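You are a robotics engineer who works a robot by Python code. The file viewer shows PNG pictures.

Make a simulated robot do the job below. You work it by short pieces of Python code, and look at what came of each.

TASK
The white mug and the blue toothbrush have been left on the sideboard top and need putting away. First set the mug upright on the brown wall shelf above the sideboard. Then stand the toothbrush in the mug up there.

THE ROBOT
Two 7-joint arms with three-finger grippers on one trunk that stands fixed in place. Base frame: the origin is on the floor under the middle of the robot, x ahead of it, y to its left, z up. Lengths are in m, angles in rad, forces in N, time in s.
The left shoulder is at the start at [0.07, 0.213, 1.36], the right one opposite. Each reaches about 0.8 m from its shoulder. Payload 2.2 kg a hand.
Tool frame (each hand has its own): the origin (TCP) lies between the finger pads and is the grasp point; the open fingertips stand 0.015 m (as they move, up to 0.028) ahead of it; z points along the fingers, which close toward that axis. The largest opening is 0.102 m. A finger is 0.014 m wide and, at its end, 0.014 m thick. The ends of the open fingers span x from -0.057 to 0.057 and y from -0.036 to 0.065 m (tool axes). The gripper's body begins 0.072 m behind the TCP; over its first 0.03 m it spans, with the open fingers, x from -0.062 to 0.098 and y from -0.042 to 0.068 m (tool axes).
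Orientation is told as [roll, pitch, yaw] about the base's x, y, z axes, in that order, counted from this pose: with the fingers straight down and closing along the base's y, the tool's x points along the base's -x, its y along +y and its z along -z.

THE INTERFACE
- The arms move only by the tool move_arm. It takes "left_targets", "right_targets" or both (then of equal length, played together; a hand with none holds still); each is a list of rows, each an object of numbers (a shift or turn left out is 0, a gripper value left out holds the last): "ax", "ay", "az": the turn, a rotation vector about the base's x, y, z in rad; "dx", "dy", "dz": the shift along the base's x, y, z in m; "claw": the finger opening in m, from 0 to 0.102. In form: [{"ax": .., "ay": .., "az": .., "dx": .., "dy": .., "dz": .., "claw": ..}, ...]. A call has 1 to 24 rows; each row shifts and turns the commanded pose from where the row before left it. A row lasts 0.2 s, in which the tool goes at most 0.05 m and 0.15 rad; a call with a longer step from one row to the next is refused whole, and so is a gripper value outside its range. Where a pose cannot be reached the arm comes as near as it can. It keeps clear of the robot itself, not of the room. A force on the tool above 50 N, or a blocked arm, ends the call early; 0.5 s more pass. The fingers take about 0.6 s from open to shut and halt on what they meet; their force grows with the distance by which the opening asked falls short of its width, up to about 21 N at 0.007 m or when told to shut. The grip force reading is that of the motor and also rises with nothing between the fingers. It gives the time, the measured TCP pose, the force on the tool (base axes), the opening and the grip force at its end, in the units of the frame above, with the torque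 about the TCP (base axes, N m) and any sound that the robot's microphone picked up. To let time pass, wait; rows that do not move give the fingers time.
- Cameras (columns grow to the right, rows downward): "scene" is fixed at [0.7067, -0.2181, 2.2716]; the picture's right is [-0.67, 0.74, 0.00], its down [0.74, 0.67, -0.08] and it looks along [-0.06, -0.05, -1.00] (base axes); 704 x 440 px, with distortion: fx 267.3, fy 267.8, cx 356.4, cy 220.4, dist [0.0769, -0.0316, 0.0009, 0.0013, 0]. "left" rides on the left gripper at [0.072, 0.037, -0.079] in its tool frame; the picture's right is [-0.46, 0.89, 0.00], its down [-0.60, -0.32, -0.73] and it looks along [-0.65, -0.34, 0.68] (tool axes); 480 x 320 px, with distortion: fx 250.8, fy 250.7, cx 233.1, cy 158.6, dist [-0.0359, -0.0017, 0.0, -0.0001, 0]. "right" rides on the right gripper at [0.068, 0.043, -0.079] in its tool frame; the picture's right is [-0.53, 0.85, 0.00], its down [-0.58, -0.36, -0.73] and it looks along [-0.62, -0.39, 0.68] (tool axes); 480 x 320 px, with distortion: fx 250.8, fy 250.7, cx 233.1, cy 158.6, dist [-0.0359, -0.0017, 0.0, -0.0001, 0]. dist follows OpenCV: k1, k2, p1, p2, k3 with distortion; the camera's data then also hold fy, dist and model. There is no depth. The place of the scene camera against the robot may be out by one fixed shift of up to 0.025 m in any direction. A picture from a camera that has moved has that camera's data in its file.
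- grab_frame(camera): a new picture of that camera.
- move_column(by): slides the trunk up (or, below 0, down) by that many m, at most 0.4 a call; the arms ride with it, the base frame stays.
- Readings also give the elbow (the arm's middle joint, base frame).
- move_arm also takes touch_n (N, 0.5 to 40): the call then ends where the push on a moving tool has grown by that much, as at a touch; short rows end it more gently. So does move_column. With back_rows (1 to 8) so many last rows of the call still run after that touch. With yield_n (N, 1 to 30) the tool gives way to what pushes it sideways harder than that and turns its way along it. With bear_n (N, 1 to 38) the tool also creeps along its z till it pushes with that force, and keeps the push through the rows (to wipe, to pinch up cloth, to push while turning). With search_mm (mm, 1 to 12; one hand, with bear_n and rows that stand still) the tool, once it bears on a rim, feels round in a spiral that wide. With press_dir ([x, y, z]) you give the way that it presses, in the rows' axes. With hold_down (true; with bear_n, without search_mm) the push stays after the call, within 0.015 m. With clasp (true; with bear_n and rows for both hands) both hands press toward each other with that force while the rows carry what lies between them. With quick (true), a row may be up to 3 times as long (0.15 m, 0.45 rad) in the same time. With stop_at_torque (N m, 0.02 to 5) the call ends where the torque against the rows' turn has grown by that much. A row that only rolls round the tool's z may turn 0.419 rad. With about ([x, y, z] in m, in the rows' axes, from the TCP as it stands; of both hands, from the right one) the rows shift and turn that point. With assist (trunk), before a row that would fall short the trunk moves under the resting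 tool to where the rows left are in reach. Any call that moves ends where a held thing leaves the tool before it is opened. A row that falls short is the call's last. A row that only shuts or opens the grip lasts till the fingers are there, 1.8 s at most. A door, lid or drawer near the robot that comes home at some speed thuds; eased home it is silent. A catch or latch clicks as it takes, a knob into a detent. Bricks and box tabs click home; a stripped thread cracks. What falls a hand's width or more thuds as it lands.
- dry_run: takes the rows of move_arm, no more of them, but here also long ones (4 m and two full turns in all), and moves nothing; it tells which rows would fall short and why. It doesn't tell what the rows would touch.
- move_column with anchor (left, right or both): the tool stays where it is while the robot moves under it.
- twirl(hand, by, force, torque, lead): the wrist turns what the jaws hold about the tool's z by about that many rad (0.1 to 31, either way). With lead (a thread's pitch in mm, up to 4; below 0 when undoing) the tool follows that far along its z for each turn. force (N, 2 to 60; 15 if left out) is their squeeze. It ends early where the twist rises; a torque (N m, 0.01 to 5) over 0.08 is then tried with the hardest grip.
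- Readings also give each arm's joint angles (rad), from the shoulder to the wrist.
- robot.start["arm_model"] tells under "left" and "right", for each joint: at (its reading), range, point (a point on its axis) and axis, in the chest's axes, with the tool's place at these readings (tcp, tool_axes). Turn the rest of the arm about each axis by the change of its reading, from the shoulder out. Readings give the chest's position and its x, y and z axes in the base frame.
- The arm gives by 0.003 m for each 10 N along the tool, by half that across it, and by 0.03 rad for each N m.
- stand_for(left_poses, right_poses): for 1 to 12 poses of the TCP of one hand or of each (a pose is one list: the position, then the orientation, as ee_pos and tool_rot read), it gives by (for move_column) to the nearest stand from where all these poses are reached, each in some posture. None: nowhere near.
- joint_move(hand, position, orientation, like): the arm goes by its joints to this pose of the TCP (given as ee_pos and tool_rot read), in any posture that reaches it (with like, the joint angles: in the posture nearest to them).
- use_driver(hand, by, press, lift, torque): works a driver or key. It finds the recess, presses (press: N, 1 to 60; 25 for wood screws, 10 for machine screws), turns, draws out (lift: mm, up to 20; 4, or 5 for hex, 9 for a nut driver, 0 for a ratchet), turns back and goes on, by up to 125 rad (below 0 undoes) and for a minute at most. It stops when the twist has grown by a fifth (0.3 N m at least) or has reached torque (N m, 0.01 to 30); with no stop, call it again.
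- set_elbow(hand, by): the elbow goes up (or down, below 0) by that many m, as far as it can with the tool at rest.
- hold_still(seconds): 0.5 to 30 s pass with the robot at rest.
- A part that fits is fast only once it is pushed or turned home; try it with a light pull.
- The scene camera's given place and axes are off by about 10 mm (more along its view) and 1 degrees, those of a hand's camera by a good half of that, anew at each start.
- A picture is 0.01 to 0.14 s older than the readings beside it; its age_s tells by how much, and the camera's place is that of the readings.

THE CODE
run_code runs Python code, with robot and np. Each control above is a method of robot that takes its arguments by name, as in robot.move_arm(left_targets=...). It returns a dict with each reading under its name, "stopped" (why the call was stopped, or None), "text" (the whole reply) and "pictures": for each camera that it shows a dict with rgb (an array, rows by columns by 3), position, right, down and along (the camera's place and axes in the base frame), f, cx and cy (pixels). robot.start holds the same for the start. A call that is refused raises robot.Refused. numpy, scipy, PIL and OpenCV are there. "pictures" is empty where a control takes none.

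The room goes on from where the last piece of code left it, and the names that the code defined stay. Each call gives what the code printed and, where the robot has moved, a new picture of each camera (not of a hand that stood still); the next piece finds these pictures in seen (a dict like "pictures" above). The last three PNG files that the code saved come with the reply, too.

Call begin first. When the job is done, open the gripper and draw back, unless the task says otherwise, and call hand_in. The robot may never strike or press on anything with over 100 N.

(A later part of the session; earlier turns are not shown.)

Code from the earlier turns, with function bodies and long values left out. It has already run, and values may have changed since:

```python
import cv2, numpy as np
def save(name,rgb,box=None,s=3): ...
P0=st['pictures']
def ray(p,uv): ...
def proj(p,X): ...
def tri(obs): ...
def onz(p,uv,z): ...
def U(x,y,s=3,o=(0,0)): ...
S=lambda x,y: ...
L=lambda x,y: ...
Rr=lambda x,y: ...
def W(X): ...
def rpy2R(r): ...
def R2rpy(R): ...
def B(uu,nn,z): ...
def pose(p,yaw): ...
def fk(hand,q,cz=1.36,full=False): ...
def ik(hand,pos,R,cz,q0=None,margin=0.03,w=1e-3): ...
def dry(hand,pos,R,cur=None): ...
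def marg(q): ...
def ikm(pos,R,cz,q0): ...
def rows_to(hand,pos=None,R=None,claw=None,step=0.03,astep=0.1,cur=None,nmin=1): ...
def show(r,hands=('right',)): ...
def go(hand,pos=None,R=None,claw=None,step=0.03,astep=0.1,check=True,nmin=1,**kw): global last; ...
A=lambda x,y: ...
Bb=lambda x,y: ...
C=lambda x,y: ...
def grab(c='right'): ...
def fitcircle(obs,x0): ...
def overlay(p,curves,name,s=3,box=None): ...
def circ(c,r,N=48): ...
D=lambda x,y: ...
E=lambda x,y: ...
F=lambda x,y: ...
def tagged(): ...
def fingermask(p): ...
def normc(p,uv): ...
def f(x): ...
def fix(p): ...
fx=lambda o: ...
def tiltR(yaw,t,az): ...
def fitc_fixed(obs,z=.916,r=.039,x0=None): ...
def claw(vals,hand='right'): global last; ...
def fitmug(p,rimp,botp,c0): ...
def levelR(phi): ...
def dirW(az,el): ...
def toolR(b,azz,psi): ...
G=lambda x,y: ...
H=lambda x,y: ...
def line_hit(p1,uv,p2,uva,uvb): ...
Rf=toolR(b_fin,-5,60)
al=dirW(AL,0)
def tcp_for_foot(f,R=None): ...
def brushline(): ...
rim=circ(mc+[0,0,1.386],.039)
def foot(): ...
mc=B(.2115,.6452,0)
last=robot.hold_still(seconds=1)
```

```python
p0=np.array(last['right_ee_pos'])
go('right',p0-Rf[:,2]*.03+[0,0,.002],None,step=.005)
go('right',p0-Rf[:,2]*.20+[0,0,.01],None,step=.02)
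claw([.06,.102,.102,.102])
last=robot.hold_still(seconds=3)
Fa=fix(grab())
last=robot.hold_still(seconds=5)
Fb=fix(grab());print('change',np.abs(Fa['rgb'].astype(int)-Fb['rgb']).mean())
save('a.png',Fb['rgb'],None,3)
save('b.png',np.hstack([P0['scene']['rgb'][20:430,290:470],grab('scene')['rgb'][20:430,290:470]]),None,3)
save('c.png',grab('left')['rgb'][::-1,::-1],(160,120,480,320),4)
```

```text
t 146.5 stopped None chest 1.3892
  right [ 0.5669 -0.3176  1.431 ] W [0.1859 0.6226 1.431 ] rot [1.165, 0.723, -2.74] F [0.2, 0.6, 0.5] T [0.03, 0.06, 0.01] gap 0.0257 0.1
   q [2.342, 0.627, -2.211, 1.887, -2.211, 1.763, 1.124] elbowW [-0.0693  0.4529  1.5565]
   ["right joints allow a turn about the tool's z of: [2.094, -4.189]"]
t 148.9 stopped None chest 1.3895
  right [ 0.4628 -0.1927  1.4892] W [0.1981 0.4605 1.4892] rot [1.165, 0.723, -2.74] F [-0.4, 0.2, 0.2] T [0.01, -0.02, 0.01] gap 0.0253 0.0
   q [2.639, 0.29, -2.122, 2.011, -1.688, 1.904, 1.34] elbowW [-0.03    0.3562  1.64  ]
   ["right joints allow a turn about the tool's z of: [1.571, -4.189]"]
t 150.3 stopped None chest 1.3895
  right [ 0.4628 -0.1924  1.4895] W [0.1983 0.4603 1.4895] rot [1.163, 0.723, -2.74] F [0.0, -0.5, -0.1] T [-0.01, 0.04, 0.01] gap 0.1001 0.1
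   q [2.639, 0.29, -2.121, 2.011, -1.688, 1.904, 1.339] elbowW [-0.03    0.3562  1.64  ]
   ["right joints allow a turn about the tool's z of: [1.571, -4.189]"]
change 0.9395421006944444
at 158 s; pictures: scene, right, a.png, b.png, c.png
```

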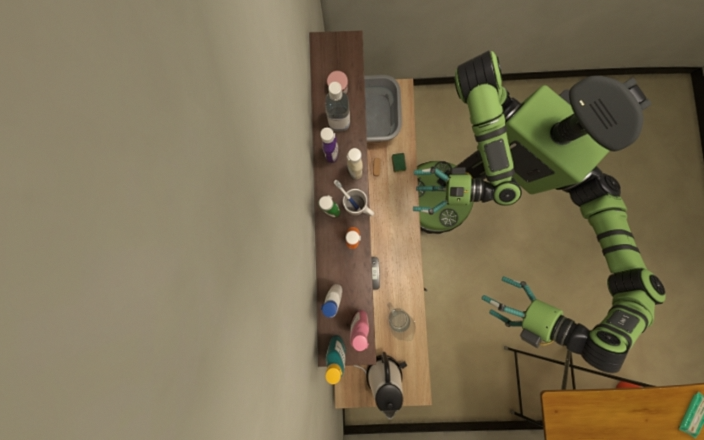

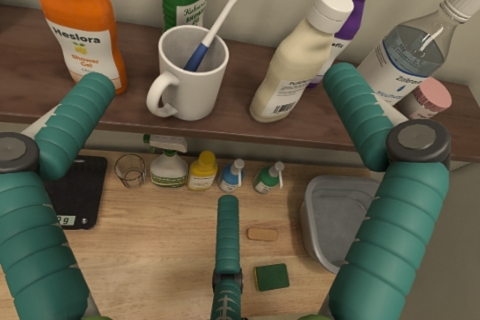

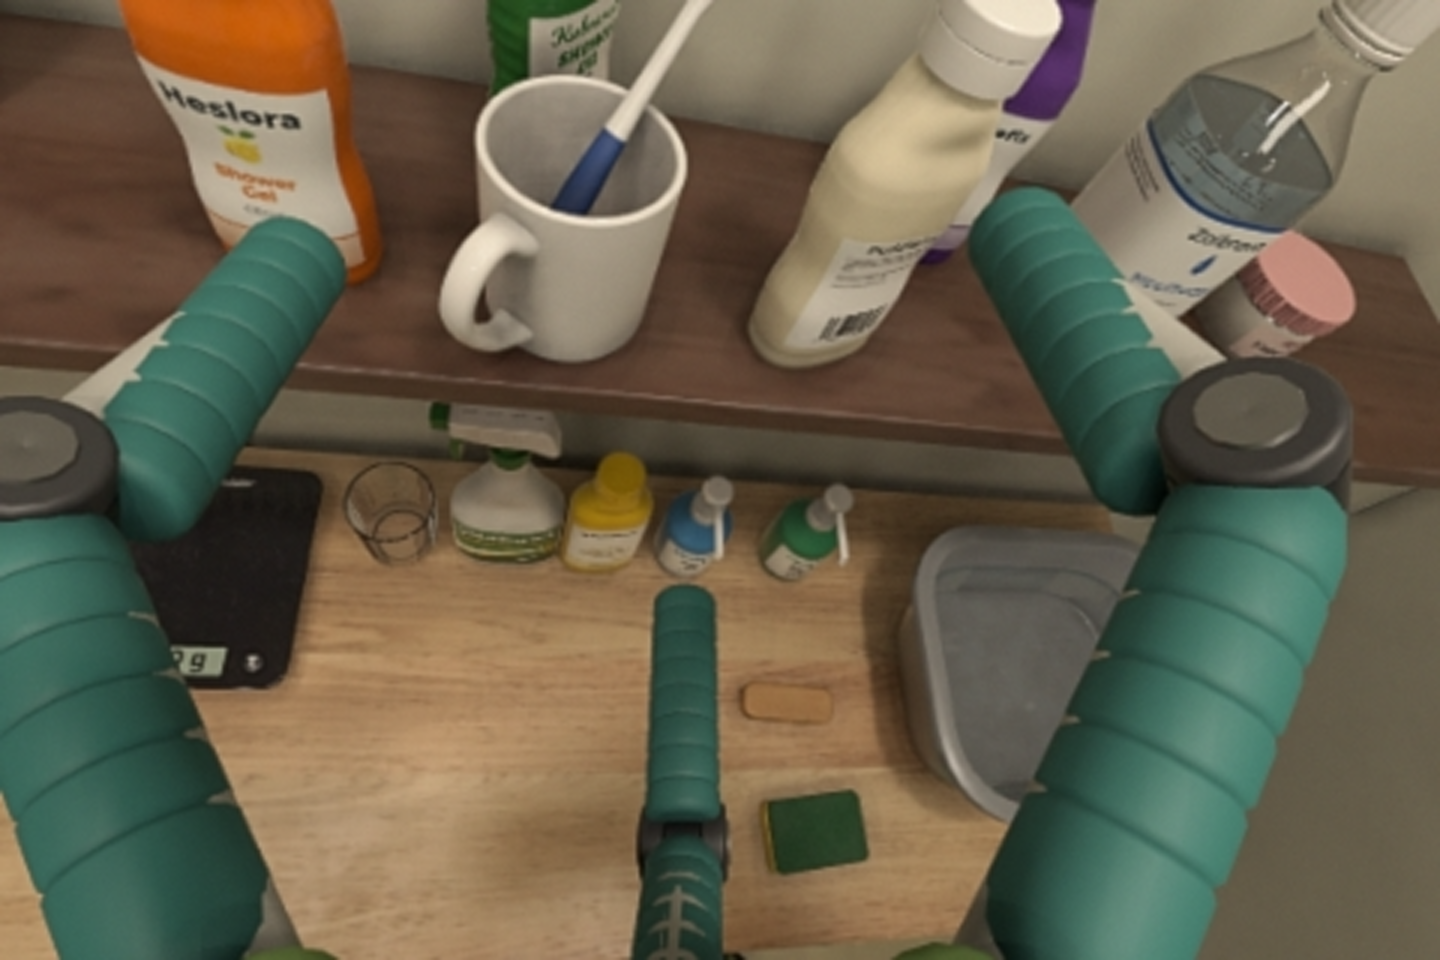

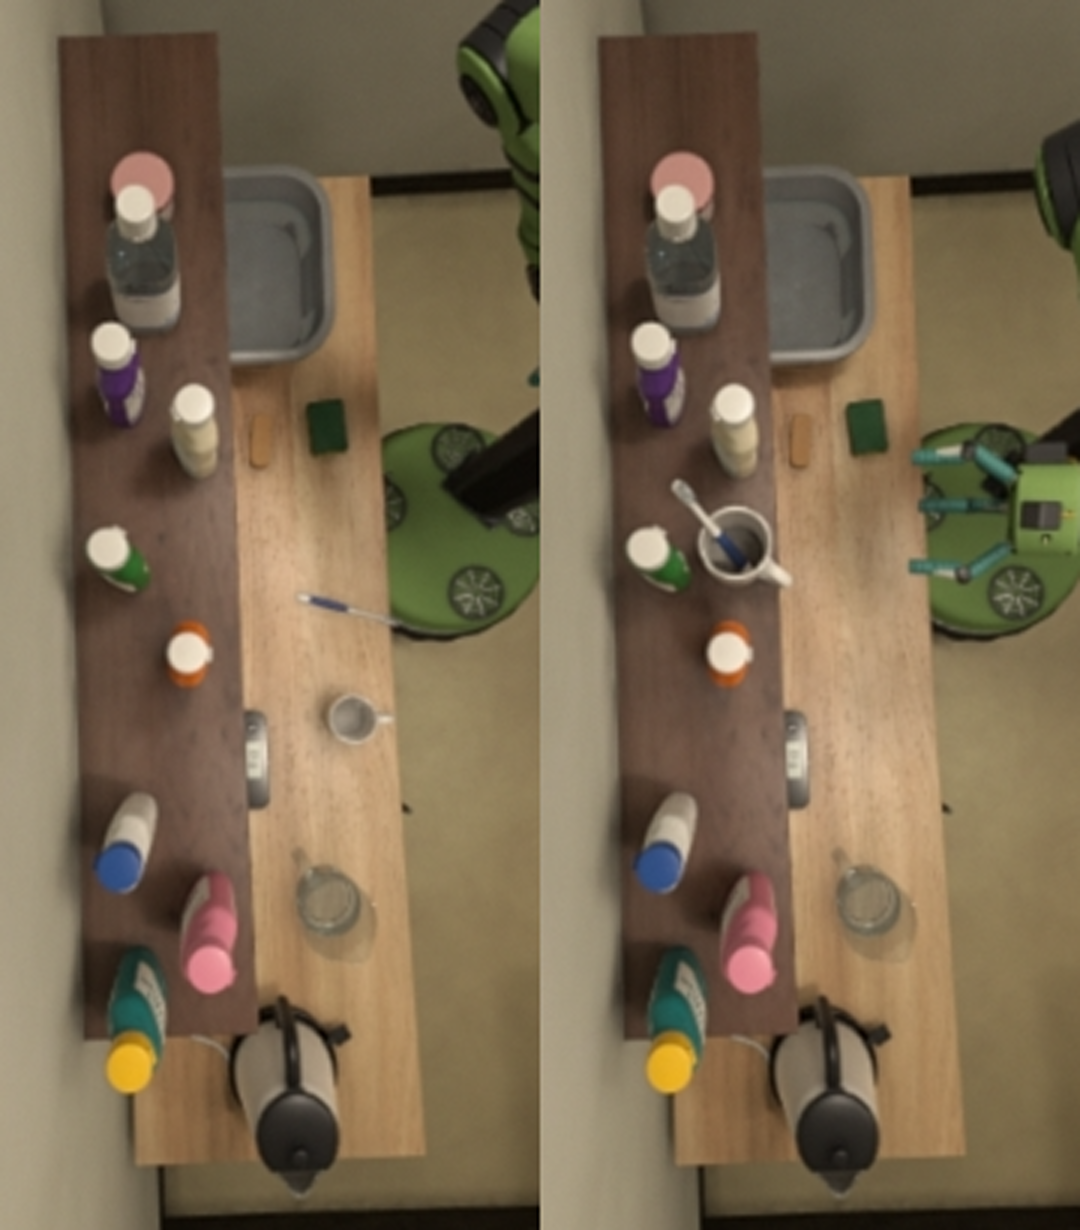

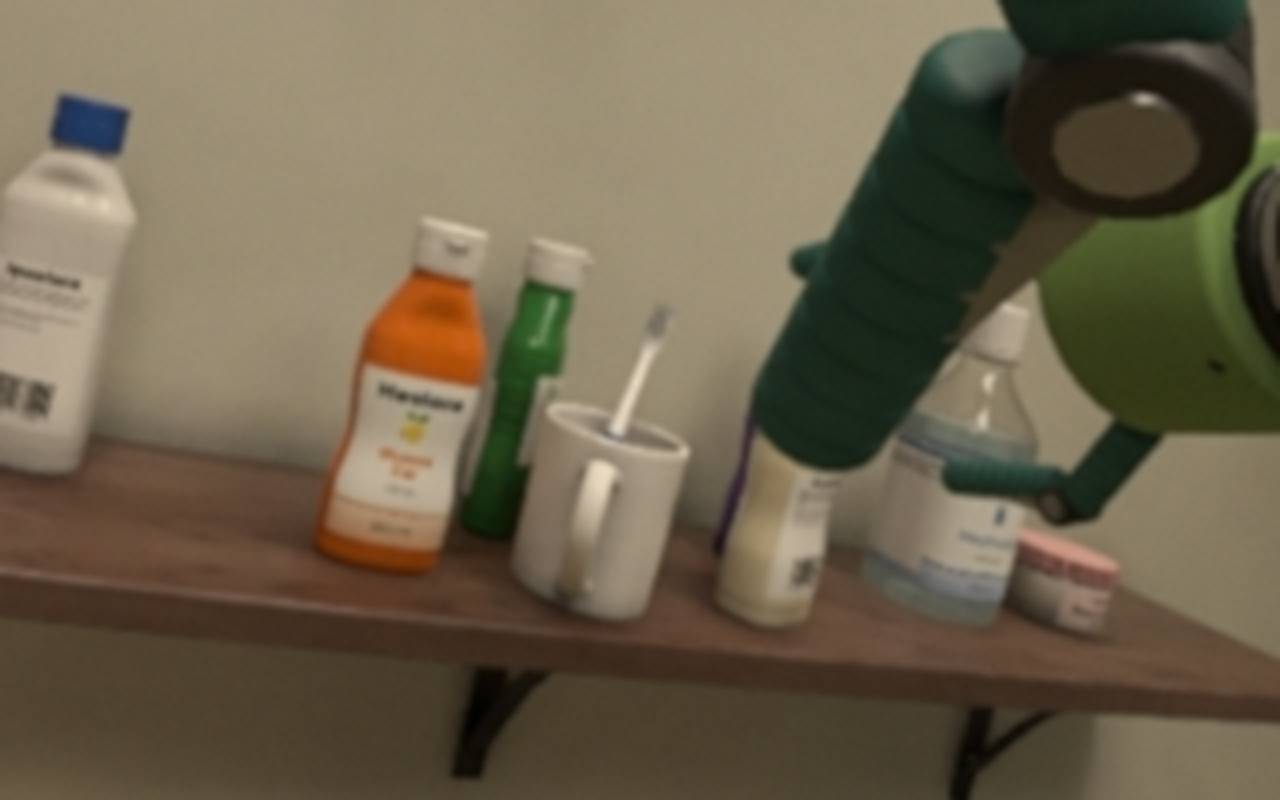

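Request:
hand_in()

```text
Handed in.
```

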